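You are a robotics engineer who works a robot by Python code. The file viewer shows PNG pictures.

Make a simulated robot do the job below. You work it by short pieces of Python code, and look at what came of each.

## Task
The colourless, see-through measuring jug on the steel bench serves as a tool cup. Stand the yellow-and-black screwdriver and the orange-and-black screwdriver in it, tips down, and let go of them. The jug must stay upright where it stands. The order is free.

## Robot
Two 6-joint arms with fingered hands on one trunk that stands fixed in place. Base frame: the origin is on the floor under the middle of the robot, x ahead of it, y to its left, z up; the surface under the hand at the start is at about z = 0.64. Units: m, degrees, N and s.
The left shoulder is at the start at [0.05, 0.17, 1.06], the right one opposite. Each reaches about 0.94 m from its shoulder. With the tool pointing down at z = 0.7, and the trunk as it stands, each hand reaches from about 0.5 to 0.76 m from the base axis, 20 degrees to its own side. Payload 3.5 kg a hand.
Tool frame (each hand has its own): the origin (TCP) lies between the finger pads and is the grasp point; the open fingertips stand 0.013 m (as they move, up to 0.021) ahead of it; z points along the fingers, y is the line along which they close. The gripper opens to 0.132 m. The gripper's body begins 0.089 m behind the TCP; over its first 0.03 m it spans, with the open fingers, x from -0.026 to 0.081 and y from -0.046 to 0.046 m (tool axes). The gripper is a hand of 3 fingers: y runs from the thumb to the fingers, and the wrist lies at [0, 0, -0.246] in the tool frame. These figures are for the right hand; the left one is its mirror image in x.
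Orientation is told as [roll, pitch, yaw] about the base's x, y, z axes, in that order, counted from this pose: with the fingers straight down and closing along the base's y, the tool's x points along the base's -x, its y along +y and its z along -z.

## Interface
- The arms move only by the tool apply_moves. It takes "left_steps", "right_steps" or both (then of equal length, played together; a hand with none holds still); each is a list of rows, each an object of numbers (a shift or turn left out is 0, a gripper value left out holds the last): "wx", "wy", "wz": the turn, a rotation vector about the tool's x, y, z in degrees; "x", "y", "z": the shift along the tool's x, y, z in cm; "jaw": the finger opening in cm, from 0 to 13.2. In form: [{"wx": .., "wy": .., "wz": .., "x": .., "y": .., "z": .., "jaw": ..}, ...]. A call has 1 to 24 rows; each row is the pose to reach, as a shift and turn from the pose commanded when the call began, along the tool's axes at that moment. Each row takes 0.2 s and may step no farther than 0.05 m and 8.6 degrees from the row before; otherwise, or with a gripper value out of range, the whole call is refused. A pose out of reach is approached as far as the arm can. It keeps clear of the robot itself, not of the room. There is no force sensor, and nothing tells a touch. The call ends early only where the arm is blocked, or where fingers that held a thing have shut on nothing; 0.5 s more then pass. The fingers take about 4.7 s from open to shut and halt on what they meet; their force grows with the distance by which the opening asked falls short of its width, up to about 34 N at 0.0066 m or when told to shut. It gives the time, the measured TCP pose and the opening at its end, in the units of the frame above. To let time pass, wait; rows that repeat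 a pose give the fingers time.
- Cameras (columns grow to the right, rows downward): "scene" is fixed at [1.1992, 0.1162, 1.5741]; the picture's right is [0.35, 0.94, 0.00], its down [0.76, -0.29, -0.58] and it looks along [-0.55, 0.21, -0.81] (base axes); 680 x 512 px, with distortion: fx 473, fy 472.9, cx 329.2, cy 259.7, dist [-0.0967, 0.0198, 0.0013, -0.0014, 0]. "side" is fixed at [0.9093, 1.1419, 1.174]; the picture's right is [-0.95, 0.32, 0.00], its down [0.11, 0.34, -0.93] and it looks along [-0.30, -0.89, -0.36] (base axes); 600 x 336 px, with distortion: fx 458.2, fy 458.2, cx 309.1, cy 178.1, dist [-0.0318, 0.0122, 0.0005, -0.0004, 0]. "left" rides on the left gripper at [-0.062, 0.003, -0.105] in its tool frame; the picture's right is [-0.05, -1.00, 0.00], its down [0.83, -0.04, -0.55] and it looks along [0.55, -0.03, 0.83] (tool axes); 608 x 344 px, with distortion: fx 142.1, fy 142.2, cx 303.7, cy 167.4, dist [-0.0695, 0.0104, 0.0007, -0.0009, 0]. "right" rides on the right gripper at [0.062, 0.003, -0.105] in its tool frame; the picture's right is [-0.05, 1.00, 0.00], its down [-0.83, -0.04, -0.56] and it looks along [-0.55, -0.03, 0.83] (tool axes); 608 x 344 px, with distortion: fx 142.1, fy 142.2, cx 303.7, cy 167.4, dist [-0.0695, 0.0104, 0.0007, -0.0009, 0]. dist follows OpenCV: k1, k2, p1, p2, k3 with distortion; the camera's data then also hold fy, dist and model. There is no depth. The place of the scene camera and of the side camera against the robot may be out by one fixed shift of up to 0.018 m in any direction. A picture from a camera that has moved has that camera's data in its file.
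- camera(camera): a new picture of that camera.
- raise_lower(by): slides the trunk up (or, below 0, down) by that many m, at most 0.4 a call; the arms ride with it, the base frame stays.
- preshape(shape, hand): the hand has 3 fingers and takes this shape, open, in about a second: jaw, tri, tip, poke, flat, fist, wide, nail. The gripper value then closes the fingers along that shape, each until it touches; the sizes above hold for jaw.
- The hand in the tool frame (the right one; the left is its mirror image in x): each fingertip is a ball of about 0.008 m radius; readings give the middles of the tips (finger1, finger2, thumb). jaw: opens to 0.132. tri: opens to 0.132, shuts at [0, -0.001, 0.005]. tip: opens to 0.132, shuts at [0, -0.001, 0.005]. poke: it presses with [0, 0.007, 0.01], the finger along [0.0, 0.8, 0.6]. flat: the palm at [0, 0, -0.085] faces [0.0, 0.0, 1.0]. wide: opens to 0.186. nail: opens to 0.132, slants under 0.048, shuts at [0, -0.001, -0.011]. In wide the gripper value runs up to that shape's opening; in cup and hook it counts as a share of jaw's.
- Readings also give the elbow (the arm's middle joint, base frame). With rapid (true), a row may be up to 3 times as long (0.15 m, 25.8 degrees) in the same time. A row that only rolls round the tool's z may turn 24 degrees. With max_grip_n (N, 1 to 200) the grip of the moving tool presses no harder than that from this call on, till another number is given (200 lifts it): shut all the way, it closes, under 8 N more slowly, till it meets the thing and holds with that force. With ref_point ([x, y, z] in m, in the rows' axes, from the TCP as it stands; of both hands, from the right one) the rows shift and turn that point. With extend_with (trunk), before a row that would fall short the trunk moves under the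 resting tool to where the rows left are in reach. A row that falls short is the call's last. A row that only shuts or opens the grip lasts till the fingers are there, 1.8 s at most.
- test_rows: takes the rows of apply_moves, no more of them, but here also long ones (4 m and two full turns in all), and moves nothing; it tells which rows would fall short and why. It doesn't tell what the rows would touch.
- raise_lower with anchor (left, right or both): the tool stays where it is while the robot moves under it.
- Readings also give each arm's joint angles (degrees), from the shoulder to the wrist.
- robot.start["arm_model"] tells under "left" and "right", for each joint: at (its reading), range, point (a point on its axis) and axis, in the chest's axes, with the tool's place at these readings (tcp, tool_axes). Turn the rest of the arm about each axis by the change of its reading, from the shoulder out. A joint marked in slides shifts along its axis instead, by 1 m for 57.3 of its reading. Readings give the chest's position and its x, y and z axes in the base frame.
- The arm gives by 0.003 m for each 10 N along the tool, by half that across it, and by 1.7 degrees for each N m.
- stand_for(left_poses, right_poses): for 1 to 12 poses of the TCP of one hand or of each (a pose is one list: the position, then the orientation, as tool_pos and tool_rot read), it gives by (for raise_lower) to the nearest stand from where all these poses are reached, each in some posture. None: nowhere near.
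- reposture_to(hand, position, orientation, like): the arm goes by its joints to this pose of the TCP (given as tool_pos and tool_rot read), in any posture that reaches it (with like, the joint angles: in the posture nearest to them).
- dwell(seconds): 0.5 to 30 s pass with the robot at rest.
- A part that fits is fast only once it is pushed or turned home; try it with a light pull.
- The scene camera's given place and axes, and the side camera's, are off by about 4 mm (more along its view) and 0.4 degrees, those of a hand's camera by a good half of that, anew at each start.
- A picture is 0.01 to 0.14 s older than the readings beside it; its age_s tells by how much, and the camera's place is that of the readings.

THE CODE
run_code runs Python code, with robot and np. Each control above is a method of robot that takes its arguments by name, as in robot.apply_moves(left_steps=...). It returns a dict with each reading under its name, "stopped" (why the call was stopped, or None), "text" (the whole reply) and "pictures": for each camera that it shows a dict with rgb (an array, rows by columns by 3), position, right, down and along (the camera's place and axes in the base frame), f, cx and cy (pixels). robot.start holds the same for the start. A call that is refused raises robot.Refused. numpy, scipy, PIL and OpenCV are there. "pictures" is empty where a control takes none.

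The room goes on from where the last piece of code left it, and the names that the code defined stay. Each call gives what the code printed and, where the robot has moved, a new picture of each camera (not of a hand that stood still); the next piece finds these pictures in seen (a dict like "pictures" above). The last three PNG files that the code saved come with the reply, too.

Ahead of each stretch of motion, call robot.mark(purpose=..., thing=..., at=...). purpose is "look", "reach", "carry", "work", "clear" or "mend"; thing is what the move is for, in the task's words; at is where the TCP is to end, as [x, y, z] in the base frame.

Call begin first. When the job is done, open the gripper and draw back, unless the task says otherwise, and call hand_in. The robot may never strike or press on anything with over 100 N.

Request:
begin()

```text
The code runs in /workdir/runs/start0.
t: 0.0
left_tool_pos: [0.433, 0.5119, 1.0353]
left_tool_rot: [0.0, 0.1, 0.0]
left_gripper_width: 0.1318
left_shape: jaw
left_fingertips: [[-0.0124, 0.0742, 0.0052], [0.0122, 0.0744, 0.0057], [0.0004, -0.0755, 0.0043]]
left_joint angles: [41.9, 113.5, 0.0, 8.0, 0.0, -113.5, 48.1]
left_elbow: [0.3618, 0.4497, 1.2436]
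right_tool_pos: [0.6655, 0.0718, 1.0354]
right_tool_rot: [0.0, -0.1, 0.0]
right_gripper_width: 0.132
right_shape: jaw
right_fingertips: [[0.0128, 0.074, 0.0052], [-0.0115, 0.0744, 0.0046], [0.0, -0.0747, 0.0042]]
right_joint angles: [-21.4, 108.7, 0.0, 15.8, 0.0, -108.5, -68.6]
right_elbow: [0.5745, 0.0356, 1.2519]
trunk travel left (down, up): [-0.545, 0.165]
chest position: [0.0014, 0.0017, 1.0596]
chest axes: [[1.0, -0.0002, -0.0009], [0.0002, 1.0, -0.0007], [0.0009, 0.0007, 1.0]]
at 0 s; pictures: scene, right, left, side
```

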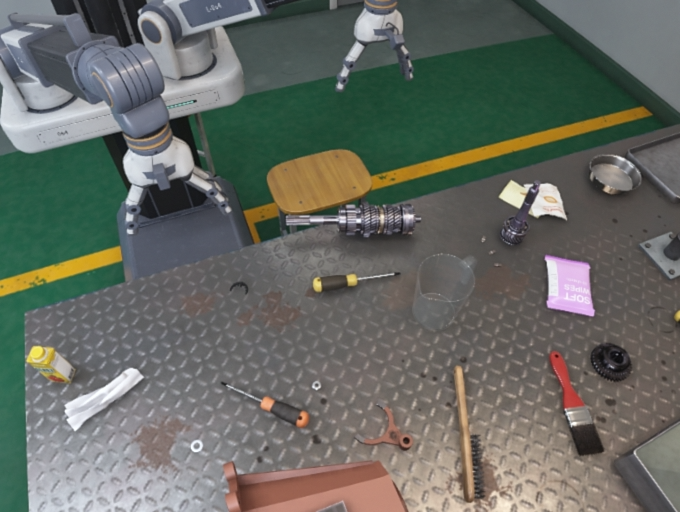

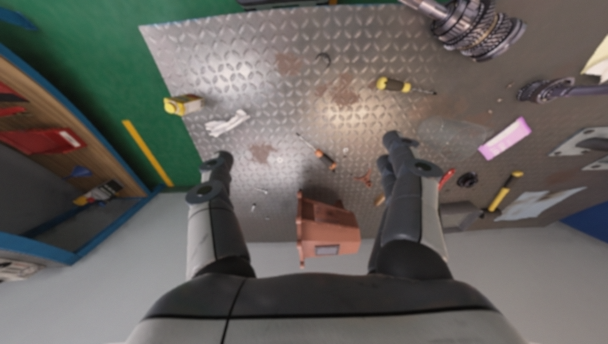

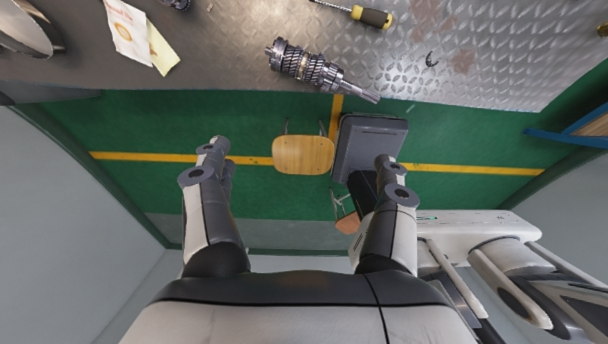

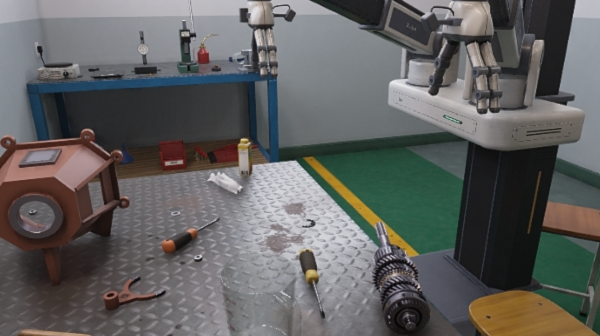

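```python
import cv2, json
from PIL import Image
S=robot.start
print(S.keys())
for k,v in S.items():
    if k not in('pictures','text'): print(k,v)
P=S['pictures']
for n,p in P.items():
    print(n,{k:(v if k!='rgb' else v.shape) for k,v in p.items()})
def crop(p,box,s,name):
    im=Image.fromarray(np.asarray(p['rgb']).astype(np.uint8)).crop(box)
    im=im.resize((im.width*s,im.height*s),Image.BICUBIC); im.save(name)
crop(P['scene'],(290,220,510,360),5,'a.png')
crop(P['scene'],(200,350,350,460),6,'b.png')
crop(P['side'],(140,190,360,336),5,'c.png')
```

```text
dict_keys(['stopped', 'text', 't', 'left_tool_pos', 'left_tool_rot', 'left_gripper_width', 'left_shape', 'left_fingertips', 'left_joint angles', 'left_elbow', 'right_tool_pos', 'right_tool_rot', 'right_gripper_width', 'right_shape', 'right_fingertips', 'right_joint angles', 'right_elbow', 'trunk travel left (down, up)', 'chest position', 'chest axes', 'pictures', 'arm_model'])
stopped None
t 0.0
left_tool_pos [0.433, 0.5119, 1.0353]
left_tool_rot [0.0, 0.1, 0.0]
left_gripper_width 0.1318
left_shape jaw
left_fingertips [[-0.0124, 0.0742, 0.0052], [0.0122, 0.0744, 0.0057], [0.0004, -0.0755, 0.0043]]
left_joint angles [41.9, 113.5, 0.0, 8.0, 0.0, -113.5, 48.1]
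left_elbow [0.3618, 0.4497, 1.2436]
right_tool_pos [0.6655, 0.0718, 1.0354]
right_tool_rot [0.0, -0.1, 0.0]
right_gripper_width 0.132
right_shape jaw
right_fingertips [[0.0128, 0.074, 0.0052], [-0.0115, 0.0744, 0.0046], [0.0, -0.0747, 0.0042]]
right_joint angles [-21.4, 108.7, 0.0, 15.8, 0.0, -108.5, -68.6]
right_elbow [0.5745, 0.0356, 1.2519]
trunk travel left (down, up) [-0.545, 0.165]
chest position [0.0014, 0.0017, 1.0596]
chest axes [[1.0, -0.0002, -0.0009], [0.0002, 1.0, -0.0007], [0.0009, 0.0007, 1.0]]
arm_model {'left': {'at': [41.91, 113.53, 0.0, 7.95, 0.0, -113.53, 48.07], 'range': [[-107.0, 107.0], [38.0, 138.0], [0.0, 0.0], [0.0, 16.0], [-164.0, 164.0], [-115.0, 115.0], [-172.0, 172.0]], 'point': [[0.0491, 0.1693, -0.1291], [0.049, 0.1692, 0.0009], [0.2536, 0.3529, 0.121], [0.3619, 0.4501, 0.1845], [0.3619, 0.4501, 0.1845], [0.4301, 0.5113, 0.2246], [0.4301, 0.5114, 0.1596]], 'axis': [[-0.0009, -0.0007, 1.0], [0.668, -0.7441, 0.0001], [0.0, 0.0, 0.0], [0.6819, 0.6122, 0.4002], [-0.6819, -0.6122, -0.4002], [0.668, -0.7441, 0.0], [-0.0009, -0.0008, 1.0]], 'slides': [False, False, False, True, False, False, False], 'tcp': [0.4303, 0.5115, -0.0218], 'tool_axes': [[-1.0, 0.0002, -0.0009], [0.0002, 1.0, 0.0008], [0.0009, 0.0008, -1.0]]}, 'right': {'at': [-21.41, 108.7, 0.0, 15.81, 0.0, -108.55, -68.57], 'range': [[-107.0, 107.0], [38.0, 138.0], [0.0, 0.0], [0.0, 16.0], [-164.0, 164.0], [-115.0, 115.0], [-172.0, 172.0]], 'point': [[0.0491, -0.1707, -0.1293], [0.049, -0.1708, 0.0007], [0.3135, -0.0671, 0.0972], [0.5744, 0.0351, 0.1924], [0.5744, 0.0351, 0.1924], [0.6626, 0.0697, 0.2246], [0.6628, 0.0698, 0.1596]], 'axis': [[0.0009, 0.0007, -1.0], [0.365, -0.931, -0.0004], [0.0, 0.0, 0.0], [0.8815, 0.3455, 0.3217], [0.8815, 0.3455, 0.3217], [0.365, -0.931, -0.0003], [0.0035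, 0.0017, -1.0]], 'slides': [False, False, False, True, False, False, False], 'tcp': [0.6634, 0.0701, -0.0217], 'tool_axes': [[-1.0, 0.0003, -0.0035], [0.0003, 1.0, 0.0017], [0.0035, 0.0017, -1.0]]}}
scene {'position': array([1.1992, 0.1162, 1.5741]), 'right': array([0.3533, 0.9355, 0.    ]), 'down': array([ 0.7596, -0.2869, -0.5836]), 'along': array([-0.546 ,  0.2062, -0.812 ]), 'f': 473.0, 'cx': 329.2, 'cy': 259.7, 'fy': 472.9, 'dist': array([-0.0967,  0.0198,  0.0013, -0.0014,  0.    ]), 'model': 'radial', 'age_s': 0.051, 'rgb': (512, 680, 3)}
right {'position': array([0.6021, 0.0744, 1.1394]), 'right': array([ 5.140e-02,  9.987e-01, -2.000e-04]), 'down': array([ 0.8305, -0.0427,  0.5555]), 'along': array([ 0.5547, -0.0287, -0.8316]), 'f': 142.1, 'cx': 303.7, 'cy': 167.4, 'fy': 142.2, 'dist': array([-0.0695,  0.0104,  0.0007, -0.0009,  0.    ]), 'model': 'radial', 'age_s': 0.038, 'rgb': (344, 608, 3)}
left {'position': array([0.493 , 0.5147, 1.1402]), 'right': array([ 5.060e-02, -9.987e-01, -4.000e-04]), 'down': array([-0.8301, -0.0424,  0.5561]), 'along': array([-0.5554, -0.0277, -0.8311]), 'f': 142.1, 'cx': 303.7, 'cy': 167.4, 'fy': 142.2, 'dist': array([-0.0695,  0.0104,  0.0007, -0.0009,  0.    ]), 'model': 'radial', 'age_s': 0.031, 'rgb': (344, 608, 3)}
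side {'position': array([0.9093, 1.1419, 1.174 ]), 'right': array([-0.9475,  0.3196,  0.    ]), 'down': array([ 0.1139,  0.3377, -0.9343]), 'along': array([-0.2987, -0.8853, -0.3564]), 'f': 458.2, 'cx': 309.1, 'cy': 178.1, 'fy': 458.2, 'dist': array([-0.0318,  0.0122,  0.0005, -0.0004,  0.    ]), 'model': 'radial', 'age_s': 0.04, 'rgb': (336, 600, 3)}
at 0 s; pictures: a.png, b.png, c.png
```

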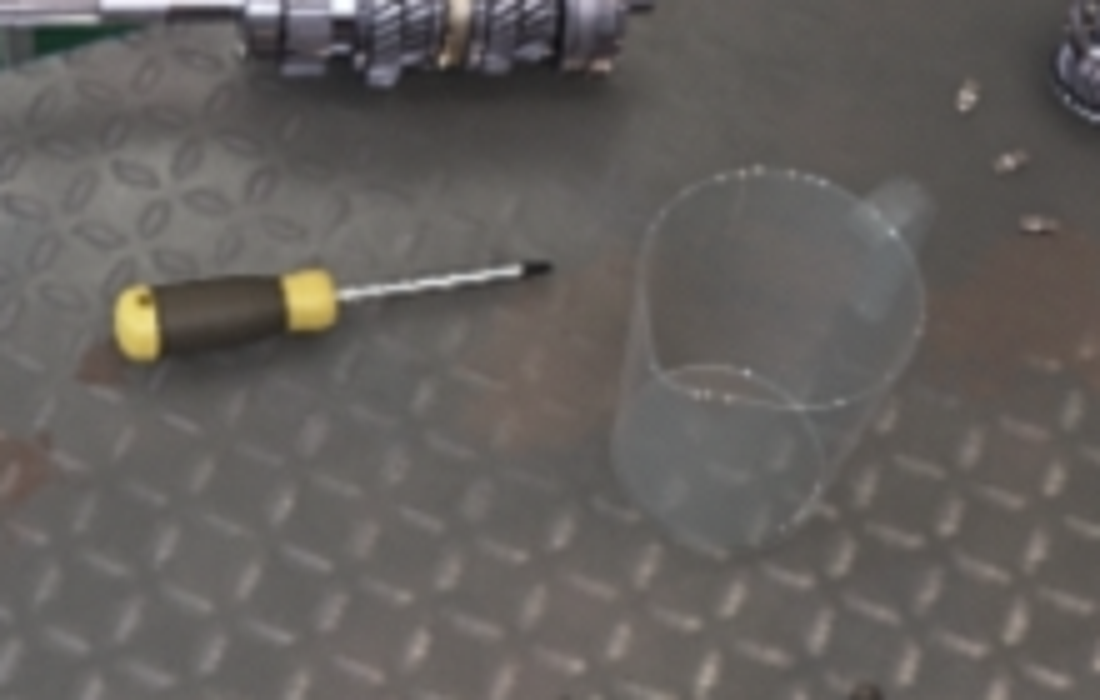

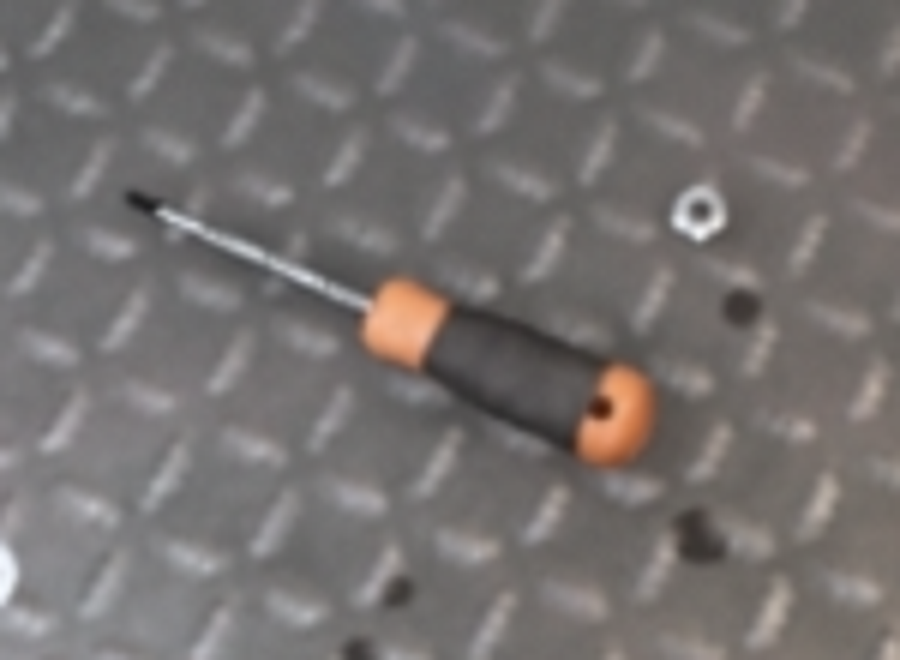

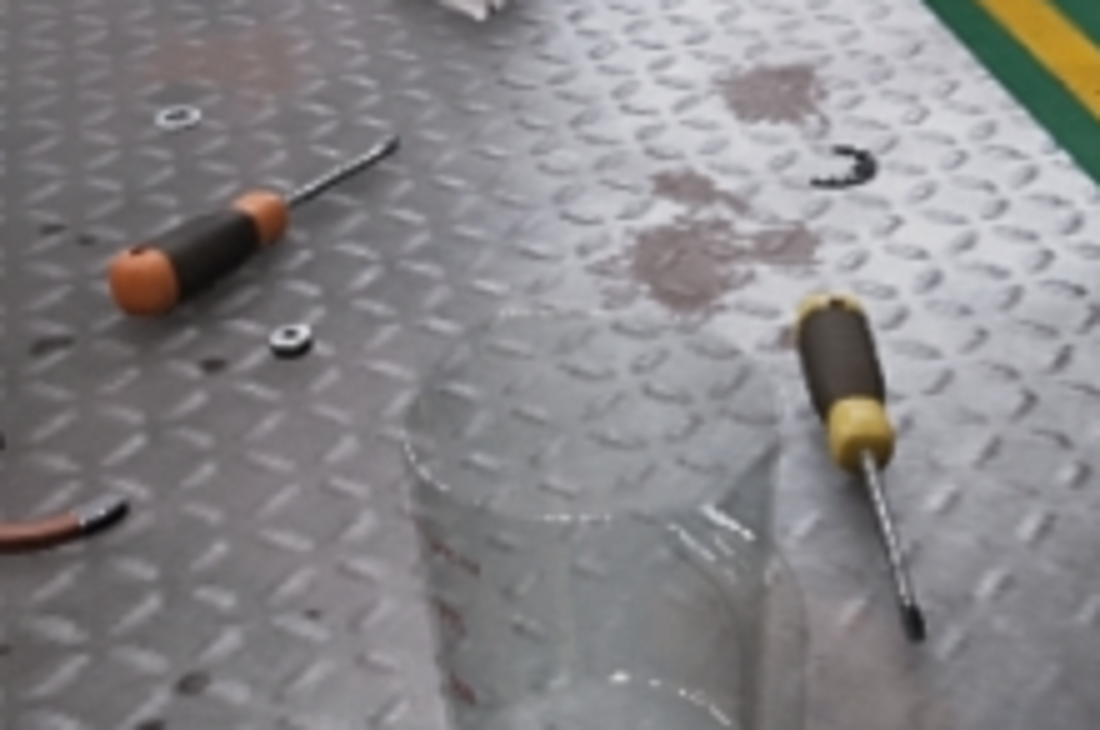

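```python
def K(p): return np.array([[p['f'],0,p['cx']],[0,p.get('fy',p['f']),p['cy']],[0,0,1]])
def ray(p,uv):
    x=cv2.undistortPointsIter(np.array([[uv]],float),K(p),np.array(p['dist'],float),None,None,(3,100,1e-9))[0,0]
    d=x[0]*np.array(p['right'])+x[1]*np.array(p['down'])+np.array(p['along'])
    return np.array(p['position']),d/np.linalg.norm(d)
def onz(p,uv,z):
    o,d=ray(p,uv); return o+d*(z-o[2])/d[2]
def proj(p,X):
    X=np.atleast_2d(X)-np.array(p['position'])
    C=np.stack([X@np.array(p['right']),X@np.array(p['down']),X@np.array(p['along'])],1)
    return cv2.projectPoints(C,np.zeros(3),np.zeros(3),K(p),np.array(p['dist'],float))[0][:,0]
def tri(obs):
    A=np.zeros((3,3));b=np.zeros(3);R=[]
    for p,uv in obs:
        o,d=ray(p,uv);M=np.eye(3)-np.outer(d,d);A+=M;b+=M@o;R.append((o,M))
    X=np.linalg.solve(A,b);return X,[float(np.linalg.norm(M@(X-o))) for o,M in R]
def un(box,s,x,y): return (box[0]+(x+.5)/s-.5,box[1]+(y+.5)/s-.5)
np.set_printoptions(precision=4,suppress=True)
A=lambda x,y:un((290,220),5,x,y);B=lambda x,y:un((200,350),6,x,y);C=lambda x,y:un((140,190),5,x,y)
sc,sd=P['scene'],P['side']
print('ytip',tri([(sc,A(553,267)),(sd,C(917,640))]))
print('yneck',tri([(sc,A(338,296)),(sd,C(868,455))]))
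print('otip',tri([(sc,B(126,195)),(sd,C(398,140))]))
print('oneck',tri([(sc,B(370,308)),(sd,C(285,205))]))
print('nut',tri([(sc,B(699,211)),(sd,C(291,335))]))
print('washer',tri([(sc,(196.5,446)),(sd,C(178,117))]))
crop(P['right'],(360,50,520,190),7,'a.png')
crop(P['right'],(270,110,390,200),8,'b.png')
crop(P['left'],(280,0,440,90),7,'c.png')
```

```text
ytip (array([0.6663, 0.4987, 0.6394]), [0.0008884519047654963, 0.000888451904765431])
yneck (array([0.6494, 0.3934, 0.6483]), [0.0017302958425225554, 0.0017302958425227672])
otip (array([0.7858, 0.0338, 0.6468]), [0.0004811863940549957, 0.0004811863940551127])
oneck (array([0.8525, 0.1012, 0.6514]), [0.0025267355690062466, 0.002526735569006173])
nut (array([0.8596, 0.216 , 0.6454]), [0.00012069504484142198, 0.00012069504484168716])
washer (array([ 0.8944, -0.0412,  0.6429]), [0.0006220210444702177, 0.0006220210444701418])
at 0 s; pictures: a.png, b.png, c.png
```

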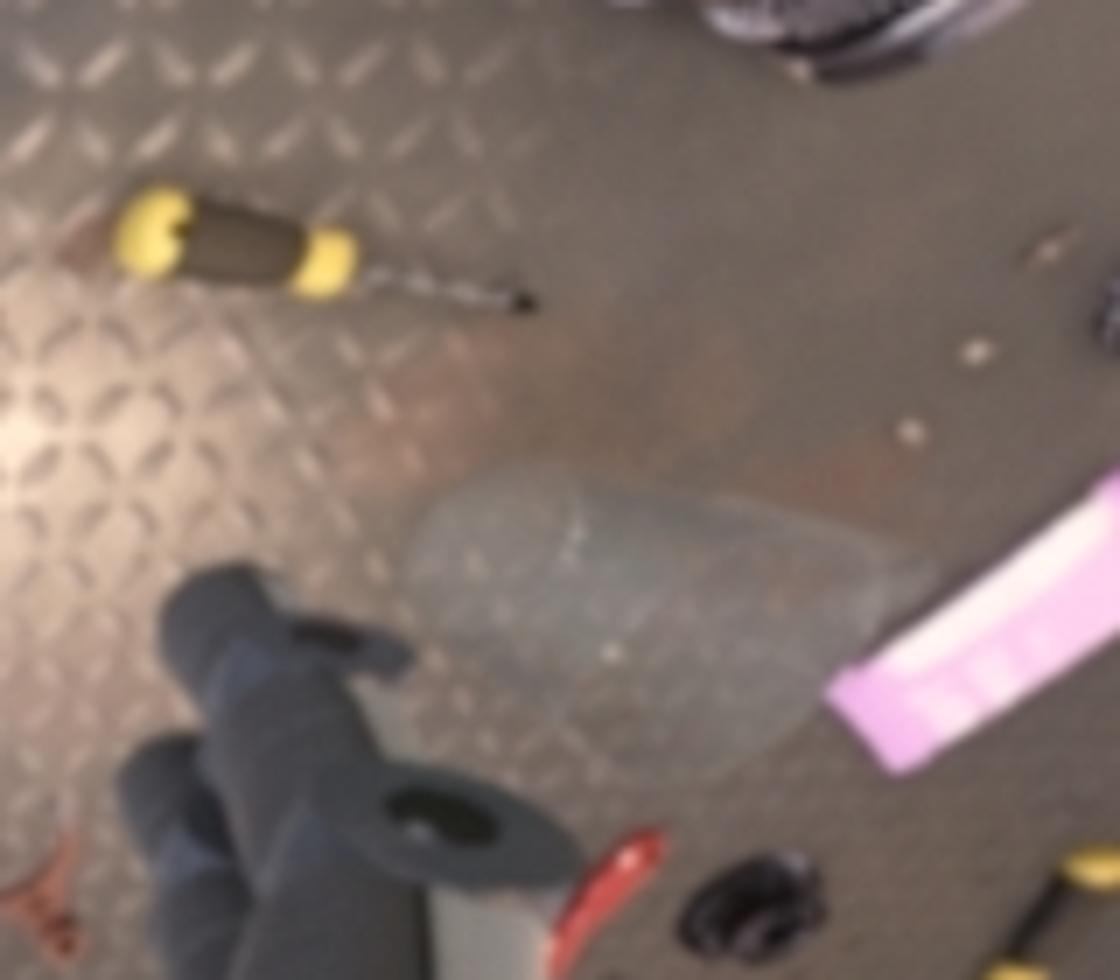

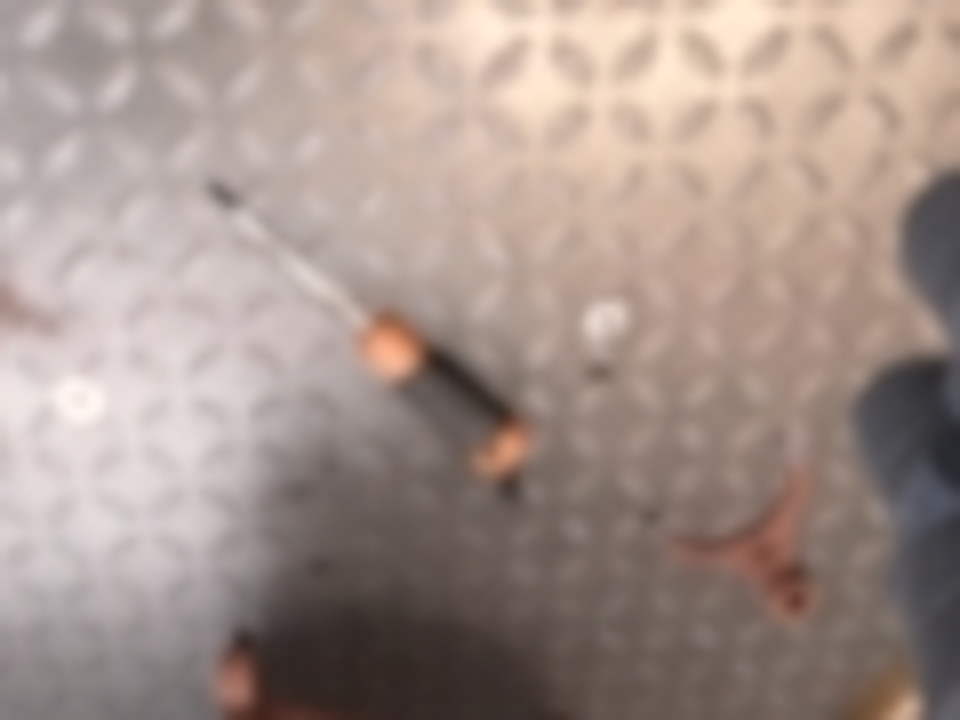

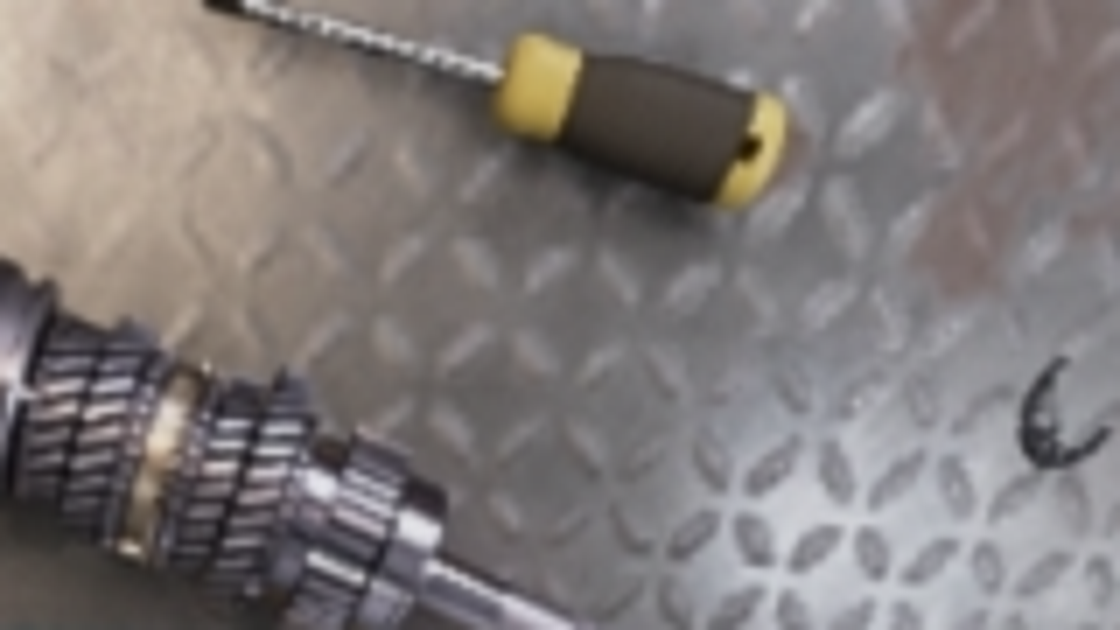

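```python
rt,lf=P['right'],P['left']
RA=lambda x,y:un((360,50),7,x,y);RB=lambda x,y:un((270,110),8,x,y);LC=lambda x,y:un((280,0),7,x,y)
feat={
'ytip':dict(scene=A(553,267),side=C(917,640),right=RA(538,304),left=LC(205,0)),
'yneck':dict(scene=A(338,296),side=C(868,455),left=LC(503,76)),
'yhole':dict(scene=A(143,299),side=C(836,303),right=RA(180,230),left=LC(748,148)),
'otip':dict(scene=B(126,195),side=C(398,140),right=RB(208,183)),
'nut':dict(scene=B(699,211),side=C(291,335),right=RB(605,321)),
'washer':dict(scene=(196.5,446),side=C(178,117),right=RB(79,399)),
'clipA':dict(side=C(812,183),left=LC(1063,358)),
}
for k,f in feat.items():
    print(k,tri([(P[c],uv) for c,uv in f.items()]))
    if 'right' in f and 'left' in f: print('   hands',tri([(P[c],f[c]) for c in('left','right')]))
    for c in f: print('    ',c,onz(P[c],f[c],0.642))
for h in('left','right'):
    R=np.diag([-1,1,-1.]);T=np.array(S[h+'_tool_pos'])+np.array(S[h+'_fingertips'])@R.T
    print(h,proj(sc,T),proj(sd,T))
crop(sc,(110,170,250,250),7,'a.png');crop(sc,(320,40,430,110),8,'b.png');crop(sd,(230,20,520,130),4,'c.png')
```

```text
ytip (array([0.6638, 0.5054, 0.6415]), [0.007577480135750377, 0.004526483640188972, 0.006007789219941983, 0.005355525368172457])
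   hands (array([0.6605, 0.5102, 0.6435]), [7.585396612967745e-05, 7.585396612981112e-05])
     scene [0.6688 0.4976 0.642 ]
     side [0.6665 0.5013 0.642 ]
     right [0.6606 0.5114 0.642 ]
     left [0.6611 0.5102 0.642 ]
yneck (array([0.6483, 0.3965, 0.6469]), [0.0032023638819642128, 0.0036998277167299793, 0.004993448104107106])
     scene [0.6477 0.3951 0.642 ]
     side [0.6444 0.3831 0.642 ]
     left [0.648  0.4003 0.642 ]
yhole (array([0.6303, 0.3095, 0.6679]), [0.006433718342241548, 0.004050703811133985, 0.005442786289111997, 0.00457325340136303])
   hands (array([0.6279, 0.3145, 0.6685]), [0.0005070159410307815, 0.0005070159410308764])
     scene [0.6168 0.3085 0.642 ]
     side [0.6177 0.261  0.642 ]
     right [0.6289 0.3278 0.642 ]
     left [0.6361 0.3033 0.642 ]
otip (array([0.7833, 0.034 , 0.6444]), [0.0018534210219599222, 0.0031510105262501794, 0.004240292973391468])
     scene [0.7842 0.0334 0.642 ]
     side [0.7842 0.0232 0.642 ]
     right [0.78   0.0356 0.642 ]
nut (array([0.8587, 0.219 , 0.6462]), [0.0032219785360340027, 0.0013349056078651893, 0.003963935054504231])
     scene [0.8582 0.2163 0.642 ]
     side [0.8594 0.2102 0.642 ]
     right [0.859  0.2237 0.642 ]
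washer (array([ 0.8932, -0.041 ,  0.6412]), [0.001349951789191904, 0.0019975606269640447, 0.002647481210489456])
     scene [ 0.8948 -0.0412  0.642 ]
     side [ 0.8938 -0.0437  0.642 ]
     right [ 0.89   -0.0393  0.642 ]
clipA (array([0.5888, 0.1446, 0.641 ]), [0.003553699575360322, 0.003553699575360145])
     side [0.5908 0.1413 0.642 ]
     left [0.5857 0.1483 0.642 ]
left [[413.5723  69.6987]
 [408.2131  63.6971]
 [343.5488  80.0442]] [[484.0791 107.2521]
 [497.5289 106.5643]
 [435.299   89.4364]]
right [[224.9771 192.8659]
 [228.6958 203.1032]
 [131.8425 224.0585]] [[275.0212  73.3807]
 [264.3083  73.6426]
 [254.8762  65.1977]]
at 0 s; pictures: a.png, b.png, c.png
```

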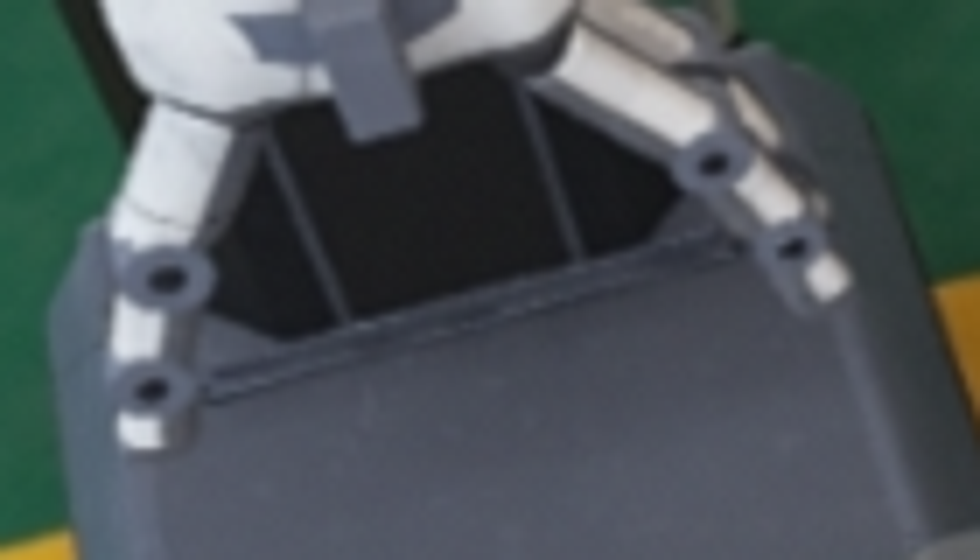

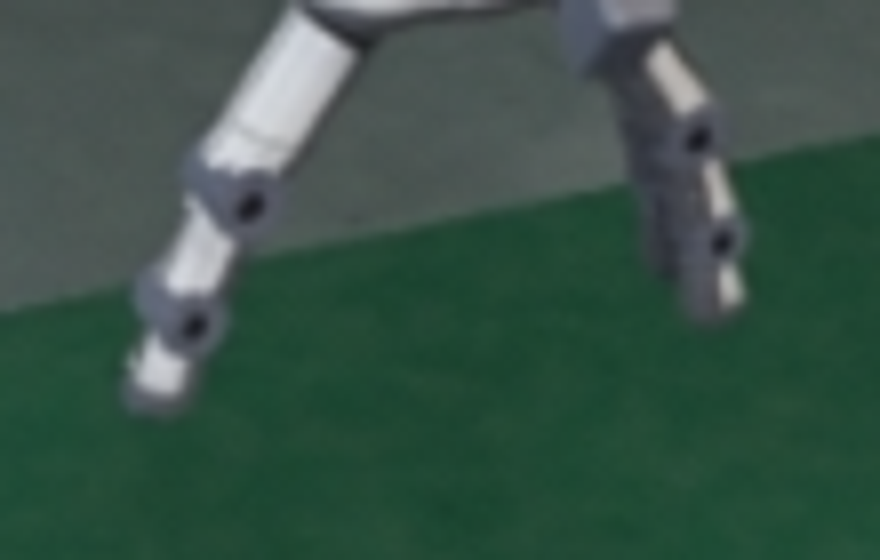

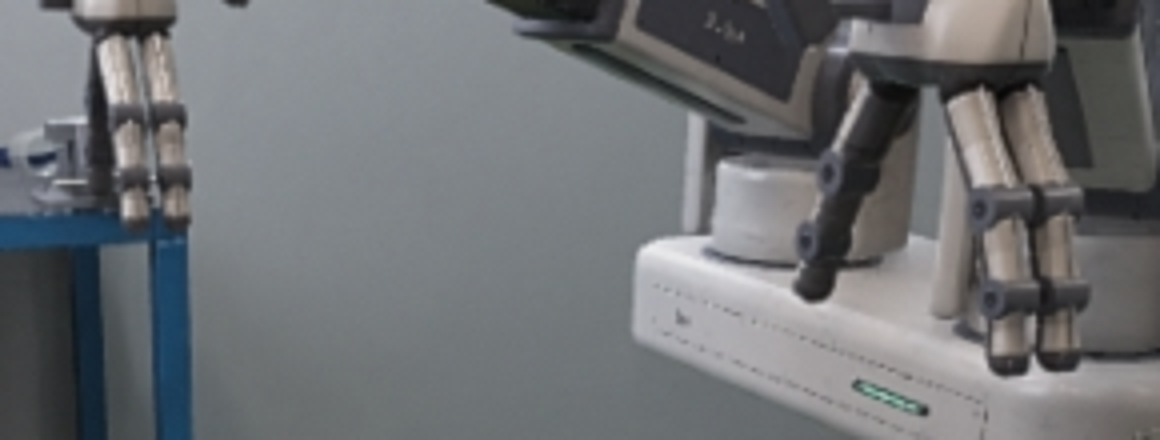

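```python
from scipy.optimize import least_squares
from scipy.spatial.transform import Rotation as Rot
R0=np.diag([-1,1,-1.])
def RofE(e): return Rot.from_euler('xyz',e,degrees=True).as_matrix()@R0
def EofR(R): return Rot.from_matrix(R@R0.T).as_euler('xyz',degrees=True)
tips={h:np.array(S[h+'_tool_pos'])+np.array(S[h+'_fingertips'])@RofE(S[h+'_tool_rot']).T for h in('left','right')}
known=[('scene',tips['left'][2],un((320,40),8,158,388)),('scene',tips['left'][0],un((320,40),8,712,295)),
('scene',tips['right'][2],un((110,170),7,155,425)),('scene',tips['right'][1],un((110,170),7,815,280)),
('side',tips['left'][0],un((230,20),4,1008,355)),('side',tips['left'][1],un((230,20),4,1058,352)),('side',tips['left'][2],un((230,20),4,815,283)),
('side',tips['right'][0],un((230,20),4,177,217)),('side',tips['right'][1],un((230,20),4,134,217))]
names=['scene','side','left','right'];fk=list(feat)
def adj(p,dt,dr):
    q=dict(p);R=Rot.from_rotvec(dr).as_matrix();q['position']=np.array(p['position'])+dt
    for k in('right','down','along'):q[k]=R@np.array(p[k])
    return q
def cams(x): return {n:adj(P[n],x[3+6*i:6+6*i]+(x[:3] if i<2 else 0),x[6+6*i:9+6*i]) for i,n in enumerate(names)}
def res(x):
    c=cams(x);r=list(x[:3]/0.01)
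    for i in range(4):
        s=1 if i<2 else .55
        r+=list(x[3+6*i:6+6*i]/(0.003*s))+list(x[6+6*i:9+6*i]/(np.radians(.3)*s))
    for n,X,uv in known: r+=list((proj(c[n],X)[0]-uv)/1.0)
    for j,k in enumerate(fk):
        X=x[27+3*j:30+3*j]
        for n,uv in feat[k].items(): r+=list((proj(c[n],X)[0]-uv)/0.5)
    return np.array(r)
x0=np.r_[np.zeros(27),np.concatenate([tri([(P[c],uv) for c,uv in feat[k].items()])[0] for k in fk])]
so=least_squares(res,x0,x_scale=0.003);xb=so.x
print(so.cost,xb[:3],xb[3:27].reshape(4,6))
for j,k in enumerate(fk):print(k,xb[27+3*j:30+3*j])
CC=cams(xb);sc2,sd2=CC['scene'],CC['side']
print('ybutt',onz(sc2,A(114,326),0.657),onz(CC['left'],LC(788,150),0.657),onz(CC['right'],RA(115,232),0.657))
print('obutt',onz(sc2,B(652,432),0.657),'oneck',tri([(sc2,B(370,308)),(sd2,C(285,205))]))
print('ocap',tri([(sc2,B(612,414)),(sd2,C(147,281)),(CC['right'],RB(500,448))]),'ocollar',tri([(sc2,B(405,323)),(sd2,C(260,217)),(CC['right'],RB(392,347))]))
print('ycollar',tri([(sc2,A(310,300)),(sd2,C(860,432)),(CC['right'],RA(326,262)),(CC['left'],LC(540,87))]))
print('ycap',tri([(sc2,A(140,323)),(CC['right'],RA(155,232)),(CC['left'],LC(745,150))]))
# jug
rimS=[A(*q) for q in[(757,168),(720,176),(690,188),(660,213),(647,250),(800,177),(825,183),(865,205),(893,233),(918,275),(923,310),(910,355),(880,385),(840,403),(800,408),(760,405)]]
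rimD=[C(*q) for q in[(405,440),(420,472),(470,503),(545,517),(605,517),(680,503),(780,430),(520,312),(600,312),(420,385)]]
botS=[A(*q) for q in[(614,450),(625,495),(665,535),(720,555),(785,528),(820,480),(820,440),(790,395),(748,373),(700,366),(665,375)]]
def rr(x): return [np.linalg.norm(onz(sc2,u,x[2])[:2]-x[:2])-x[3] for u in rimS]+[np.linalg.norm(onz(sd2,u,x[2])[:2]-x[:2])-x[3] for u in rimD]
s=least_squares(rr,[.78,.52,.78,.05]);print('rim',s.x,s.fun)
rim=s.x
s=least_squares(lambda x:[np.linalg.norm(onz(sc2,u,.645)[:2]-x[:2])-x[2] for u in botS],[.78,.52,.05]);print('base',s.x,s.fun)
print('handle',onz(sc2,A(915,190),rim[2]-.01),'spout',onz(sc2,A(660,375),rim[2]))
```

```text
12.891119602682487 [0.0019 0.0029 0.0079] [[ 0.0022  0.0003  0.0046  0.0016  0.0038 -0.0033]
 [-0.002  -0.     -0.0039  0.0039  0.0033 -0.002 ]
 [ 0.0009 -0.0007  0.0008 -0.001  -0.0019 -0.0012]
 [ 0.001   0.0008 -0.001   0.0004 -0.001  -0.0007]]
ytip [0.663  0.5086 0.6451]
yneck [0.6464 0.4022 0.6536]
yhole [0.629  0.3128 0.6719]
otip [0.7805 0.0382 0.6466]
nut [0.8562 0.223  0.6473]
washer [ 0.8902 -0.0379  0.6419]
clipA [0.5872 0.1469 0.6432]
ybutt [0.6273 0.2971 0.657 ] [0.6347 0.2927 0.657 ] [0.6301 0.292  0.657 ]
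obutt [0.9253 0.1817 0.657 ] oneck (array([0.8483, 0.1068, 0.6519]), [0.0022225348479852627, 0.002222534847984887])
ocap (array([0.9165, 0.1725, 0.6599]), [0.001423843858515432, 0.0027718991861676976, 0.0029949096549183136]) ocollar (array([0.8608, 0.118 , 0.655 ]), [0.0013412102170288736, 0.0017538905607317593, 0.0018215655329727276])
ycollar (array([0.6442, 0.3891, 0.6561]), [0.0015092453437808321, 0.00046849484508448814, 0.0020482170279298635, 0.0011049589310796366])
ycap (array([0.6313, 0.309 , 0.6588]), [0.00039463653003366515, 0.001089174732737014, 0.0013306849502917953])
rim [0.7854 0.535  0.7846 0.059 ] [ 0.0011 -0.0004 -0.0004 -0.0006 -0.0029 -0.0012 -0.0003 -0.0004 -0.001
 -0.0003 -0.0002  0.     -0.0004 -0.0004 -0.0004  0.0005 -0.001   0.0005
  0.0009  0.0002  0.0005  0.0014  0.0022  0.0059 -0.0009 -0.0023]
base [0.7855 0.5338 0.0487] [-0.0012  0.0003  0.001   0.0023 -0.0031 -0.0011  0.001   0.0017  0.0003
 -0.0001 -0.001 ]
handle [0.7577 0.6193 0.7746] spout [0.8061 0.4685 0.7846]
at 0 s; pictures: none, as the robot has not moved
```

```python
print('stool',tri([(sc2,(320,180)),(CC['left'],(303,154))]))
print('stool2',tri([(sd2,(575,218)),(CC['left'],(350,222))]))
print('gear end',tri([(sc2,(287,220)),(sd2,(380,226)),(CC['left'],(378,100))]),tri([(sc2,(421,219)),(sd2,(410,324)),(CC['left'],(266,51))]))
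print('edge',[onz(sc2,u,.641) for u in[(25,313),(250,246),(500,176)]])
print('chest corner',tri([(sc2,(243,92)),(sd2,(492,140))]))
print('housing',tri([(sc2,(229,468)),(sd2,(117,156)),(CC['right'],(300,194))]))
AM=S['arm_model']
def fk_(h,q,chest):
    m=AM[h];R=np.eye(3);t=np.zeros(3)
    for i in range(7):
        a=np.array(m['axis'][i]);d=q[i]-m['at'][i]
        if not a.any():continue
        a=a/np.linalg.norm(a)
        if m['slides'][i]: t=t+R@(a*d/57.3)
        else:
            Ri=Rot.from_rotvec(a*np.radians(d)).as_matrix();p=np.array(m['point'][i]);t=t+R@(p-Ri@p);R=R@Ri
    Cx=np.array(S['chest axes']).T
    return Cx@(R@np.array(m['tcp'])+t)+np.array([.0014,.0017,chest]),Cx@R@np.array(m['tool_axes']).T
def ik_(h,p,R,chest,q0):
    idx=[0,1,3,4,5,6]
    def f(x):
        q=np.zeros(7);q[idx]=x;pp,RR=fk_(h,q,chest)
        return np.r_[(pp-p)*5,Rot.from_matrix(RR@R.T).as_rotvec()]
    s=least_squares(f,np.array(q0,float)[idx]);q=np.zeros(7);q[idx]=s.x;return q
def Raz(az,lean,roll=0):
    # fingers lean from straight down toward azimuth az; camera on the far/upper side
    return Rot.from_euler('z',az,degrees=True).as_matrix()@Rot.from_euler('y',-lean,degrees=True).as_matrix()@R0@Rot.from_euler('z',roll,degrees=True).as_matrix()
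ot=np.array([.7805,.0382,.647]);ob=np.array([.925,.182,.659]);oa=(ob-ot)/np.linalg.norm(ob-ot)
yt=np.array([.663,.5086,.645]);yb=np.array([.629,.295,.659]);ya=(yb-yt)/np.linalg.norm(yb-yt)
print(oa,np.linalg.norm(ob-ot),ya,np.linalg.norm(yb-yt),np.degrees(np.arctan2(-ya[1],-ya[0])))
np.set_printoptions(precision=3,linewidth=160)
for ch in(.92,.89,.86):
    for az,L in[(45,45),(45,50),(40,45)]:
        R=Raz(az,L);p=ot+oa*.116+[0,0,.004]-R[:,2]*.0105
        print(ch,az,L,p,ik_('right',p,R,ch,S['right_joint angles']))
    for roll in (0,180):
        R=Raz(81,35,roll);p=yt+ya*.182-R[:,2]*.011
        print(' yellow',roll,p,ik_('left',p,R,ch,S['left_joint angles']))
    for az in (30,60,81):
      for roll in (0,180):
        R=Raz(az,42,roll);p=np.array([.7855,.534,.83])+.045*np.array([np.cos(np.radians(az)),np.sin(np.radians(az)),0])
        print(' jug',az,roll,ik_('left',p,R,ch,S['left_joint angles']))
```

```text
stool (array([0.1311, 0.4979, 0.4697]), [0.002283337470491325, 0.002283337470491294])
stool2 (array([-0.388 ,  0.1286,  0.509 ]), [0.0022519427739668336, 0.0022519427739666887])
gear end (array([0.4457, 0.2944, 0.6935]), [0.0016431156126565515, 0.001986345885744622, 0.0028864014447836537]) (array([0.5497, 0.6151, 0.6807]), [0.0037293272984375604, 0.002083477967452897, 0.0032518332667521325])
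edge [array([ 0.4513, -0.3635,  0.641 ]), array([0.4514, 0.192 , 0.641 ]), array([0.4591, 0.932 , 0.641 ])]
chest corner (array([0.1496, 0.286 , 0.8736]), [0.0022130940847571398, 0.002213094084757007])
housing (array([0.987 , 0.0331, 0.8053]), [0.008819473602493468, 0.03896662162728126, 0.04329023115438332])
[0.7076 0.7042 0.0588] 0.20421236495374126 [-0.1569 -0.9855  0.0646] 0.21674168957540224 80.95576058385326
0.92 45 45 [0.857 0.115 0.665] [ -13.228   83.393    0.      16.447   30.46   -47.286 -135.405]
0.92 45 50 [0.857 0.114 0.665] [ -12.566   81.922    0.      15.839   36.989  -43.09  -141.038]
0.92 40 45 [0.857 0.115 0.665] [ -14.368   83.321    0.      16.013   25.972  -44.335 -127.955]
 yellow 0 [0.633 0.323 0.666] [  1.286  84.585   0.      8.219 -35.003 -79.682 174.67 ]
 yellow 180 [0.633 0.323 0.666] [  1.29   84.591   0.      8.224 -35.002 -79.684  -5.337]
 jug 30 0 [ 25.661  97.513   0.     16.4    -3.519 -55.649  95.22 ]
 jug 30 180 [ 25.654  97.516   0.     16.404  -3.524 -55.653 -84.772]
 jug 60 0 [ 21.018  97.277   0.     17.702 -27.664 -65.057 133.498]
 jug 60 180 [ 21.016  97.279   0.     17.708 -27.664 -65.061 -46.501]
 jug 81 0 [ 18.869  96.955   0.     19.621 -37.332 -77.27  154.119]
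 jug 81 180 [ 18.87   96.958   0.     19.628 -37.332 -77.272 -25.883]
0.89 45 45 [0.857 0.115 0.665] [ -13.229   85.818    0.      16.285   29.383  -49.388 -133.785]
0.89 45 50 [0.857 0.114 0.665] [ -12.566   84.378    0.      15.634   35.489  -45.072 -138.95 ]
0.89 40 45 [0.857 0.115 0.665] [ -14.368   85.772    0.      15.85    24.934  -46.549 -126.477]
 yellow 0 [0.633 0.323 0.666] [  1.286  87.634   0.      8.102 -34.724 -82.184 172.905]
 yellow 180 [0.633 0.323 0.666] [  1.29   87.639   0.      8.108 -34.723 -82.185  -7.101]
 jug 30 0 [ 25.661  99.911   0.     16.661  -3.423 -58.043  95.046]
 jug 30 180 [ 25.654  99.914   0.     16.665  -3.429 -58.046 -84.946]
 jug 60 0 [ 21.018  99.602   0.     17.955 -27.188 -67.121 132.326]
 jug 60 180 [ 21.016  99.604   0.     17.961 -27.189 -67.124 -47.673]
 jug 81 0 [ 18.869  99.181   0.     19.863 -37.05  -79.044 152.744]
 jug 81 180 [ 18.87   99.184   0.     19.869 -37.049 -79.045 -27.258]
0.86 45 45 [0.857 0.115 0.665] [ -13.229   88.258    0.      16.196   28.409  -51.525 -132.256]
0.86 45 50 [0.857 0.114 0.665] [ -12.566   86.856    0.      15.502   34.127  -47.106 -136.987]
0.86 40 45 [0.857 0.115 0.665] [ -14.368   88.239    0.      15.76    24.003  -48.794 -125.095]
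 yellow 0 [0.633 0.323 0.666] [  1.286  90.697   0.      8.077 -34.524 -84.704 171.154]
 yellow 180 [0.633 0.323 0.666] [  1.29   90.701   0.      8.083 -34.523 -84.705  -8.852]
 jug 30 0 [ 25.661 102.274   0.     16.992  -3.34  -60.402  94.884]
 jug 30 180 [ 25.654 102.277   0.     16.996  -3.345 -60.405 -85.108]
 jug 60 0 [ 21.018 101.896   0.     18.276 -26.771 -69.165 131.204]
 jug 60 180 [ 21.015 101.898   0.     18.282 -26.772 -69.168 -48.794]
 jug 81 0 [ 18.869 101.379   0.     20.17  -36.815 -80.801 151.402]
 jug 81 180 [ 18.87  101.381   0.     20.176 -36.814 -80.802 -28.599]
at 0 s; pictures: none, as the robot has not moved
```

```python
from scipy.interpolate import CubicSpline
from scipy.spatial.transform import Slerp
st=S
def pose(h): return np.array(st[h+'_tool_pos']),RofE(st[h+'_tool_rot'])
def bez(pts,u):
    pts=[np.array(p,float) for p in pts]
    while len(pts)>1: pts=[a*(1-u)+b*u for a,b in zip(pts,pts[1:])]
    return pts[0]
def slerp(Ra,Rb,u): return Ra@Rot.from_rotvec(Rot.from_matrix(Ra.T@Rb).as_rotvec()*u).as_matrix()
def ss(u,a=0,b=1):
    u=np.clip((u-a)/(b-a),0,1);return u*u*(3-2*u)
def timed(f,v=.035,w=7,n=None,ramp=.25):
    us=np.linspace(0,1,301);Q=[f(u) for u in us]
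    c=np.r_[0,np.cumsum([max(np.linalg.norm(b[0]-a[0])/v,np.degrees(Rot.from_matrix(a[1].T@b[1]).magnitude())/w,1e-6) for a,b in zip(Q,Q[1:])])]
    if n is None:n=max(3,int(np.ceil(c[-1]/(1-ramp))))
    t=np.linspace(0,1,1001);vel=np.minimum(1,np.minimum(t,1-t)/ramp);s=np.cumsum(vel);s/=s[-1]
    return [f(np.interp(np.interp((i+1)/n,t,s)*c[-1],c,us)) for i in range(n)]
def rows(h,path,jaw=None):
    p0,Ra=pose(h);out=[]
    for i,(p,R) in enumerate(path):
        d=Ra.T@(p-p0)*100;w=np.degrees(Rot.from_matrix(Ra.T@R).as_rotvec())
        r=dict(zip(('x','y','z','wx','wy','wz'),map(float,np.r_[d,w])))
        if jaw is not None:r['jaw']=float(jaw[i] if hasattr(jaw,'__len__') else jaw)
        out.append(r)
    return out
def show(r,hs=('left','right')):
    global st
    st=r;print('t',r['t'],'stopped',r['stopped'],'chest',r['chest position'])
    for h in hs:print(h,*[r[h+k] for k in('_tool_pos','_tool_rot','_gripper_width','_fingertips','_joint angles')])
Rg=Raz(44,49);pg=ot+oa*.116+[0,0,.005]-Rg[:,2]*.0105
ppre=pg-Rg[:,2]*.04+[0,0,.025]
robot.mark(purpose='reach',thing='orange-and-black screwdriver',at=ppre.tolist())
show(robot.raise_lower(by=-0.18))
p0,Ra=pose('right')
path=timed(lambda u:(bez([p0,ppre-Rg[:,2]*.05+[0,0,.03],ppre],u),slerp(Ra,Rg,u)))
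rw=rows('right',path,np.linspace(12.6,6.0,len(path)))
print(len(rw),robot.test_rows(right_steps=rw)['text'])
```

```text
t 2.6 stopped None chest [0.0003, 0.0012, 0.8817]
left [0.4306, 0.5132, 0.8558] [-0.1, 0.1, 0.0] 0.1318 [[-0.0124, 0.0742, 0.0052], [0.0122, 0.0744, 0.0057], [0.0004, -0.0755, 0.0043]] [41.9, 113.4, 0.0, 7.9, 0.0, -113.4, 48.0]
right [0.6645, 0.0719, 0.8562] [0.0, 0.0, 0.0] 0.132 [[0.0128, 0.074, 0.0052], [-0.0115, 0.0744, 0.0046], [0.0, -0.0747, 0.0042]] [-21.4, 108.5, 0.0, 15.8, 0.0, -108.5, -68.5]
13 every row is in reach
right fingertips at the last pose, as now bent (base frame): [[0.781, 0.143, 0.706], [0.792, 0.154, 0.724], [0.89, 0.041, 0.716]]
at 3 s; pictures: scene, right, left, side
```

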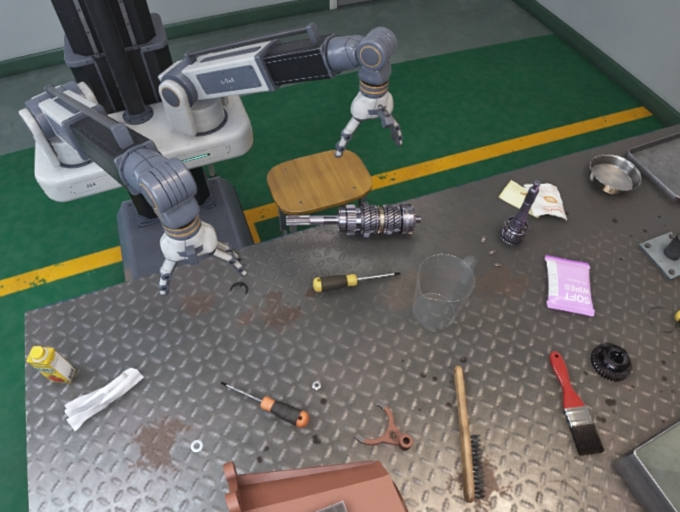

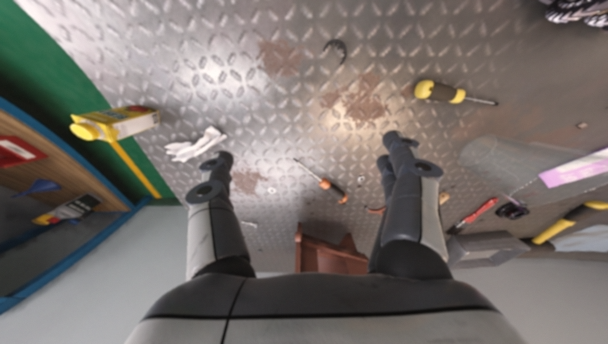

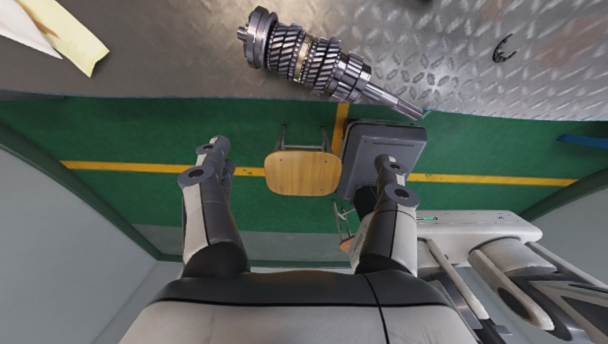

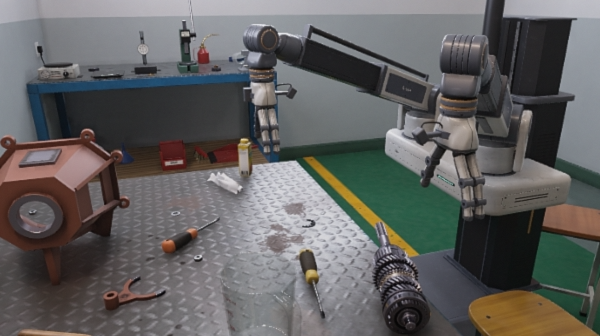

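```python
seen1=dict(seen)
Rg=Rot.from_rotvec(np.radians(-6)*np.array([.709,.705,0])).as_matrix()@Raz(45,46,180)
print('tool y',Rg[:,1],'tool x',Rg[:,0])
pg=ot+oa*.116+[0,0,.004]-Rg[:,2]*.0105
ppre=pg-Rg[:,2]*.04+[0,0,.02]
print(ik_('right',pg,Rg,.8817,[-13,85,0,15,30,-45,40]))
p0,Ra=pose('right')
path=timed(lambda u:(bez([p0,ppre-Rg[:,2]*.05+[0,0,.03],ppre],u**1.5),slerp(Ra,Rg,u)),w=8,ramp=.2)
q=st['right_joint angles']
for p,R in path[::3]: q=ik_('right',p,R,.8817,q);print(p,q)
rw=rows('right',path,np.linspace(12.8,5.6,len(path)))
tr=robot.test_rows(right_steps=rw)['text'];print(len(rw),tr)
if Rg[2,1]>0 and 'every row is in reach' in tr:
    robot.mark(purpose='reach',thing='orange-and-black screwdriver',at=ppre.tolist())
    show(robot.apply_moves(right_steps=rw),['right'])
```

```text
tool y [ 0.703 -0.703  0.105] tool x [0.438 0.545 0.715]
[-14.406  86.085   0.     15.563  25.219 -45.455  45.669]
[0.665 0.072 0.856] [ -21.293  108.435    0.      15.776    0.4   -108.402  -67.773]
[0.674 0.072 0.851] [ -18.989  107.824    0.      15.873    6.158 -106.705  -56.333]
[0.703 0.073 0.834] [ -15.148  105.641    0.      16.033   15.159 -100.705  -37.369]
[0.738 0.075 0.811] [-12.19  102.588   0.     15.929  22.291 -91.651 -19.236]
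[0.775 0.079 0.784] [-10.605  98.99    0.     15.512  27.059 -80.205  -1.345]
[0.807 0.085 0.753] [-10.68   95.077   0.     14.86   28.876 -67.002  17.566]
[0.829 0.093 0.724] [-12.357  91.372   0.     14.197  26.71  -54.091  37.902]
[0.834 0.097 0.713] [-13.359  90.036   0.     13.974  24.53  -49.48   46.634]
22 right hand would fall short: row 7, 8 (row 7: joint 3 at its end (1 is at the shoulder); short by 0.014 m and 8.0 degrees; another posture of the arm reaches the last pose; with extend_with the robot looks for a place from which the rows are in reach)
right fingertips at the last pose, as now bent (base frame): [[0.895, 0.053, 0.727], [0.884, 0.04, 0.71], [0.784, 0.15, 0.704]]
at 3 s; pictures: scene, side
```

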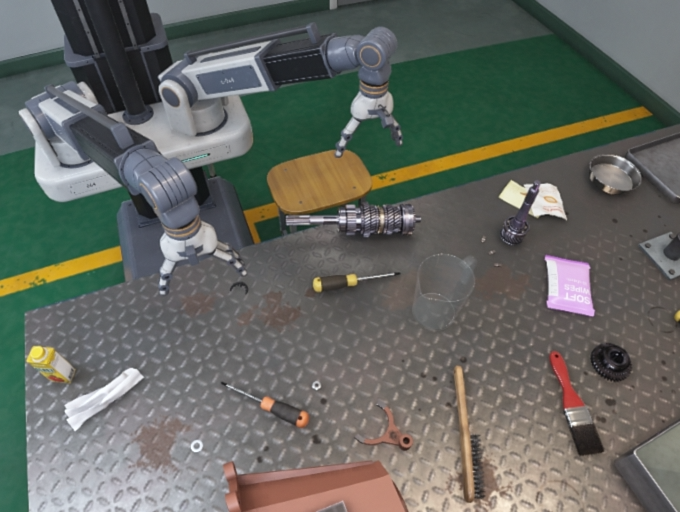

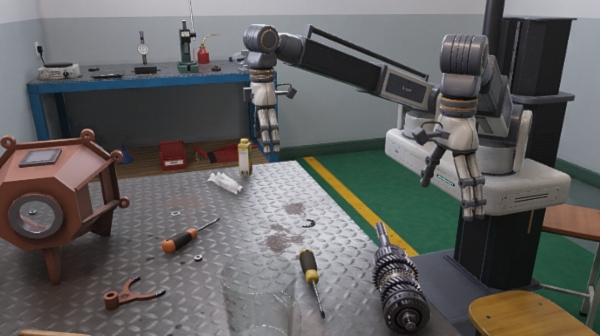

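```python
def jpath(h,targets,qg=None):
    ch=st['chest position'][2];p0,Ra=pose(h)
    qs=[ik_(h,p0,Ra,ch,st[h+'_joint angles'])]
    for p,R in targets: qs.append(ik_(h,p,R,ch,qs[-1] if qg is None else qg))
    print('joints',*qs,sep='\n')
    return lambda u:fk_(h,bez(qs,u),ch)
path=timed(jpath('right',[(ppre,Rg)],[-13,90,0,14,25,-50,46]),w=8,ramp=.2)
for p,R in path[::3]:print(p)
rw=rows('right',path,np.linspace(12.8,5.6,len(path)))
tr=robot.test_rows(right_steps=rw)['text'];print(len(rw),tr)
if 'every row is in reach' in tr:
    robot.mark(purpose='reach',thing='orange-and-black screwdriver',at=ppre.tolist())
    show(robot.apply_moves(right_steps=rw),['right'])
    c=robot.camera(camera='right')['pictures']['right'];crop(c,(220,70,400,260),5,'a.png')
```

```text
joints
[ -21.439  108.441    0.      15.78     0.001 -108.45   -68.569]
[-13.359  90.036   0.     13.974  24.53  -49.48   46.634]
[0.666 0.073 0.855]
[0.687 0.081 0.832]
[0.72  0.095 0.798]
[0.75  0.104 0.771]
[0.778 0.109 0.749]
[0.804 0.108 0.731]
[0.827 0.101 0.717]
[0.834 0.097 0.713]
22 every row is in reach
right fingertips at the last pose, as now bent (base frame): [[0.895, 0.053, 0.727], [0.884, 0.04, 0.71], [0.784, 0.15, 0.704]]
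t 8.0 stopped None chest [0.0003, 0.0011, 0.8816]
right [0.8346, 0.0962, 0.7154] [8.6, 45.8, -128.9] 0.0569 [[0.0114, 0.0364, 0.0049], [-0.0119, 0.0364, 0.0042], [-0.0008, -0.0371, 0.0041]] [-13.3, 90.2, 0.0, 13.9, 24.6, -49.5, 46.7]
at 8 s; pictures: scene, right, side, a.png
```

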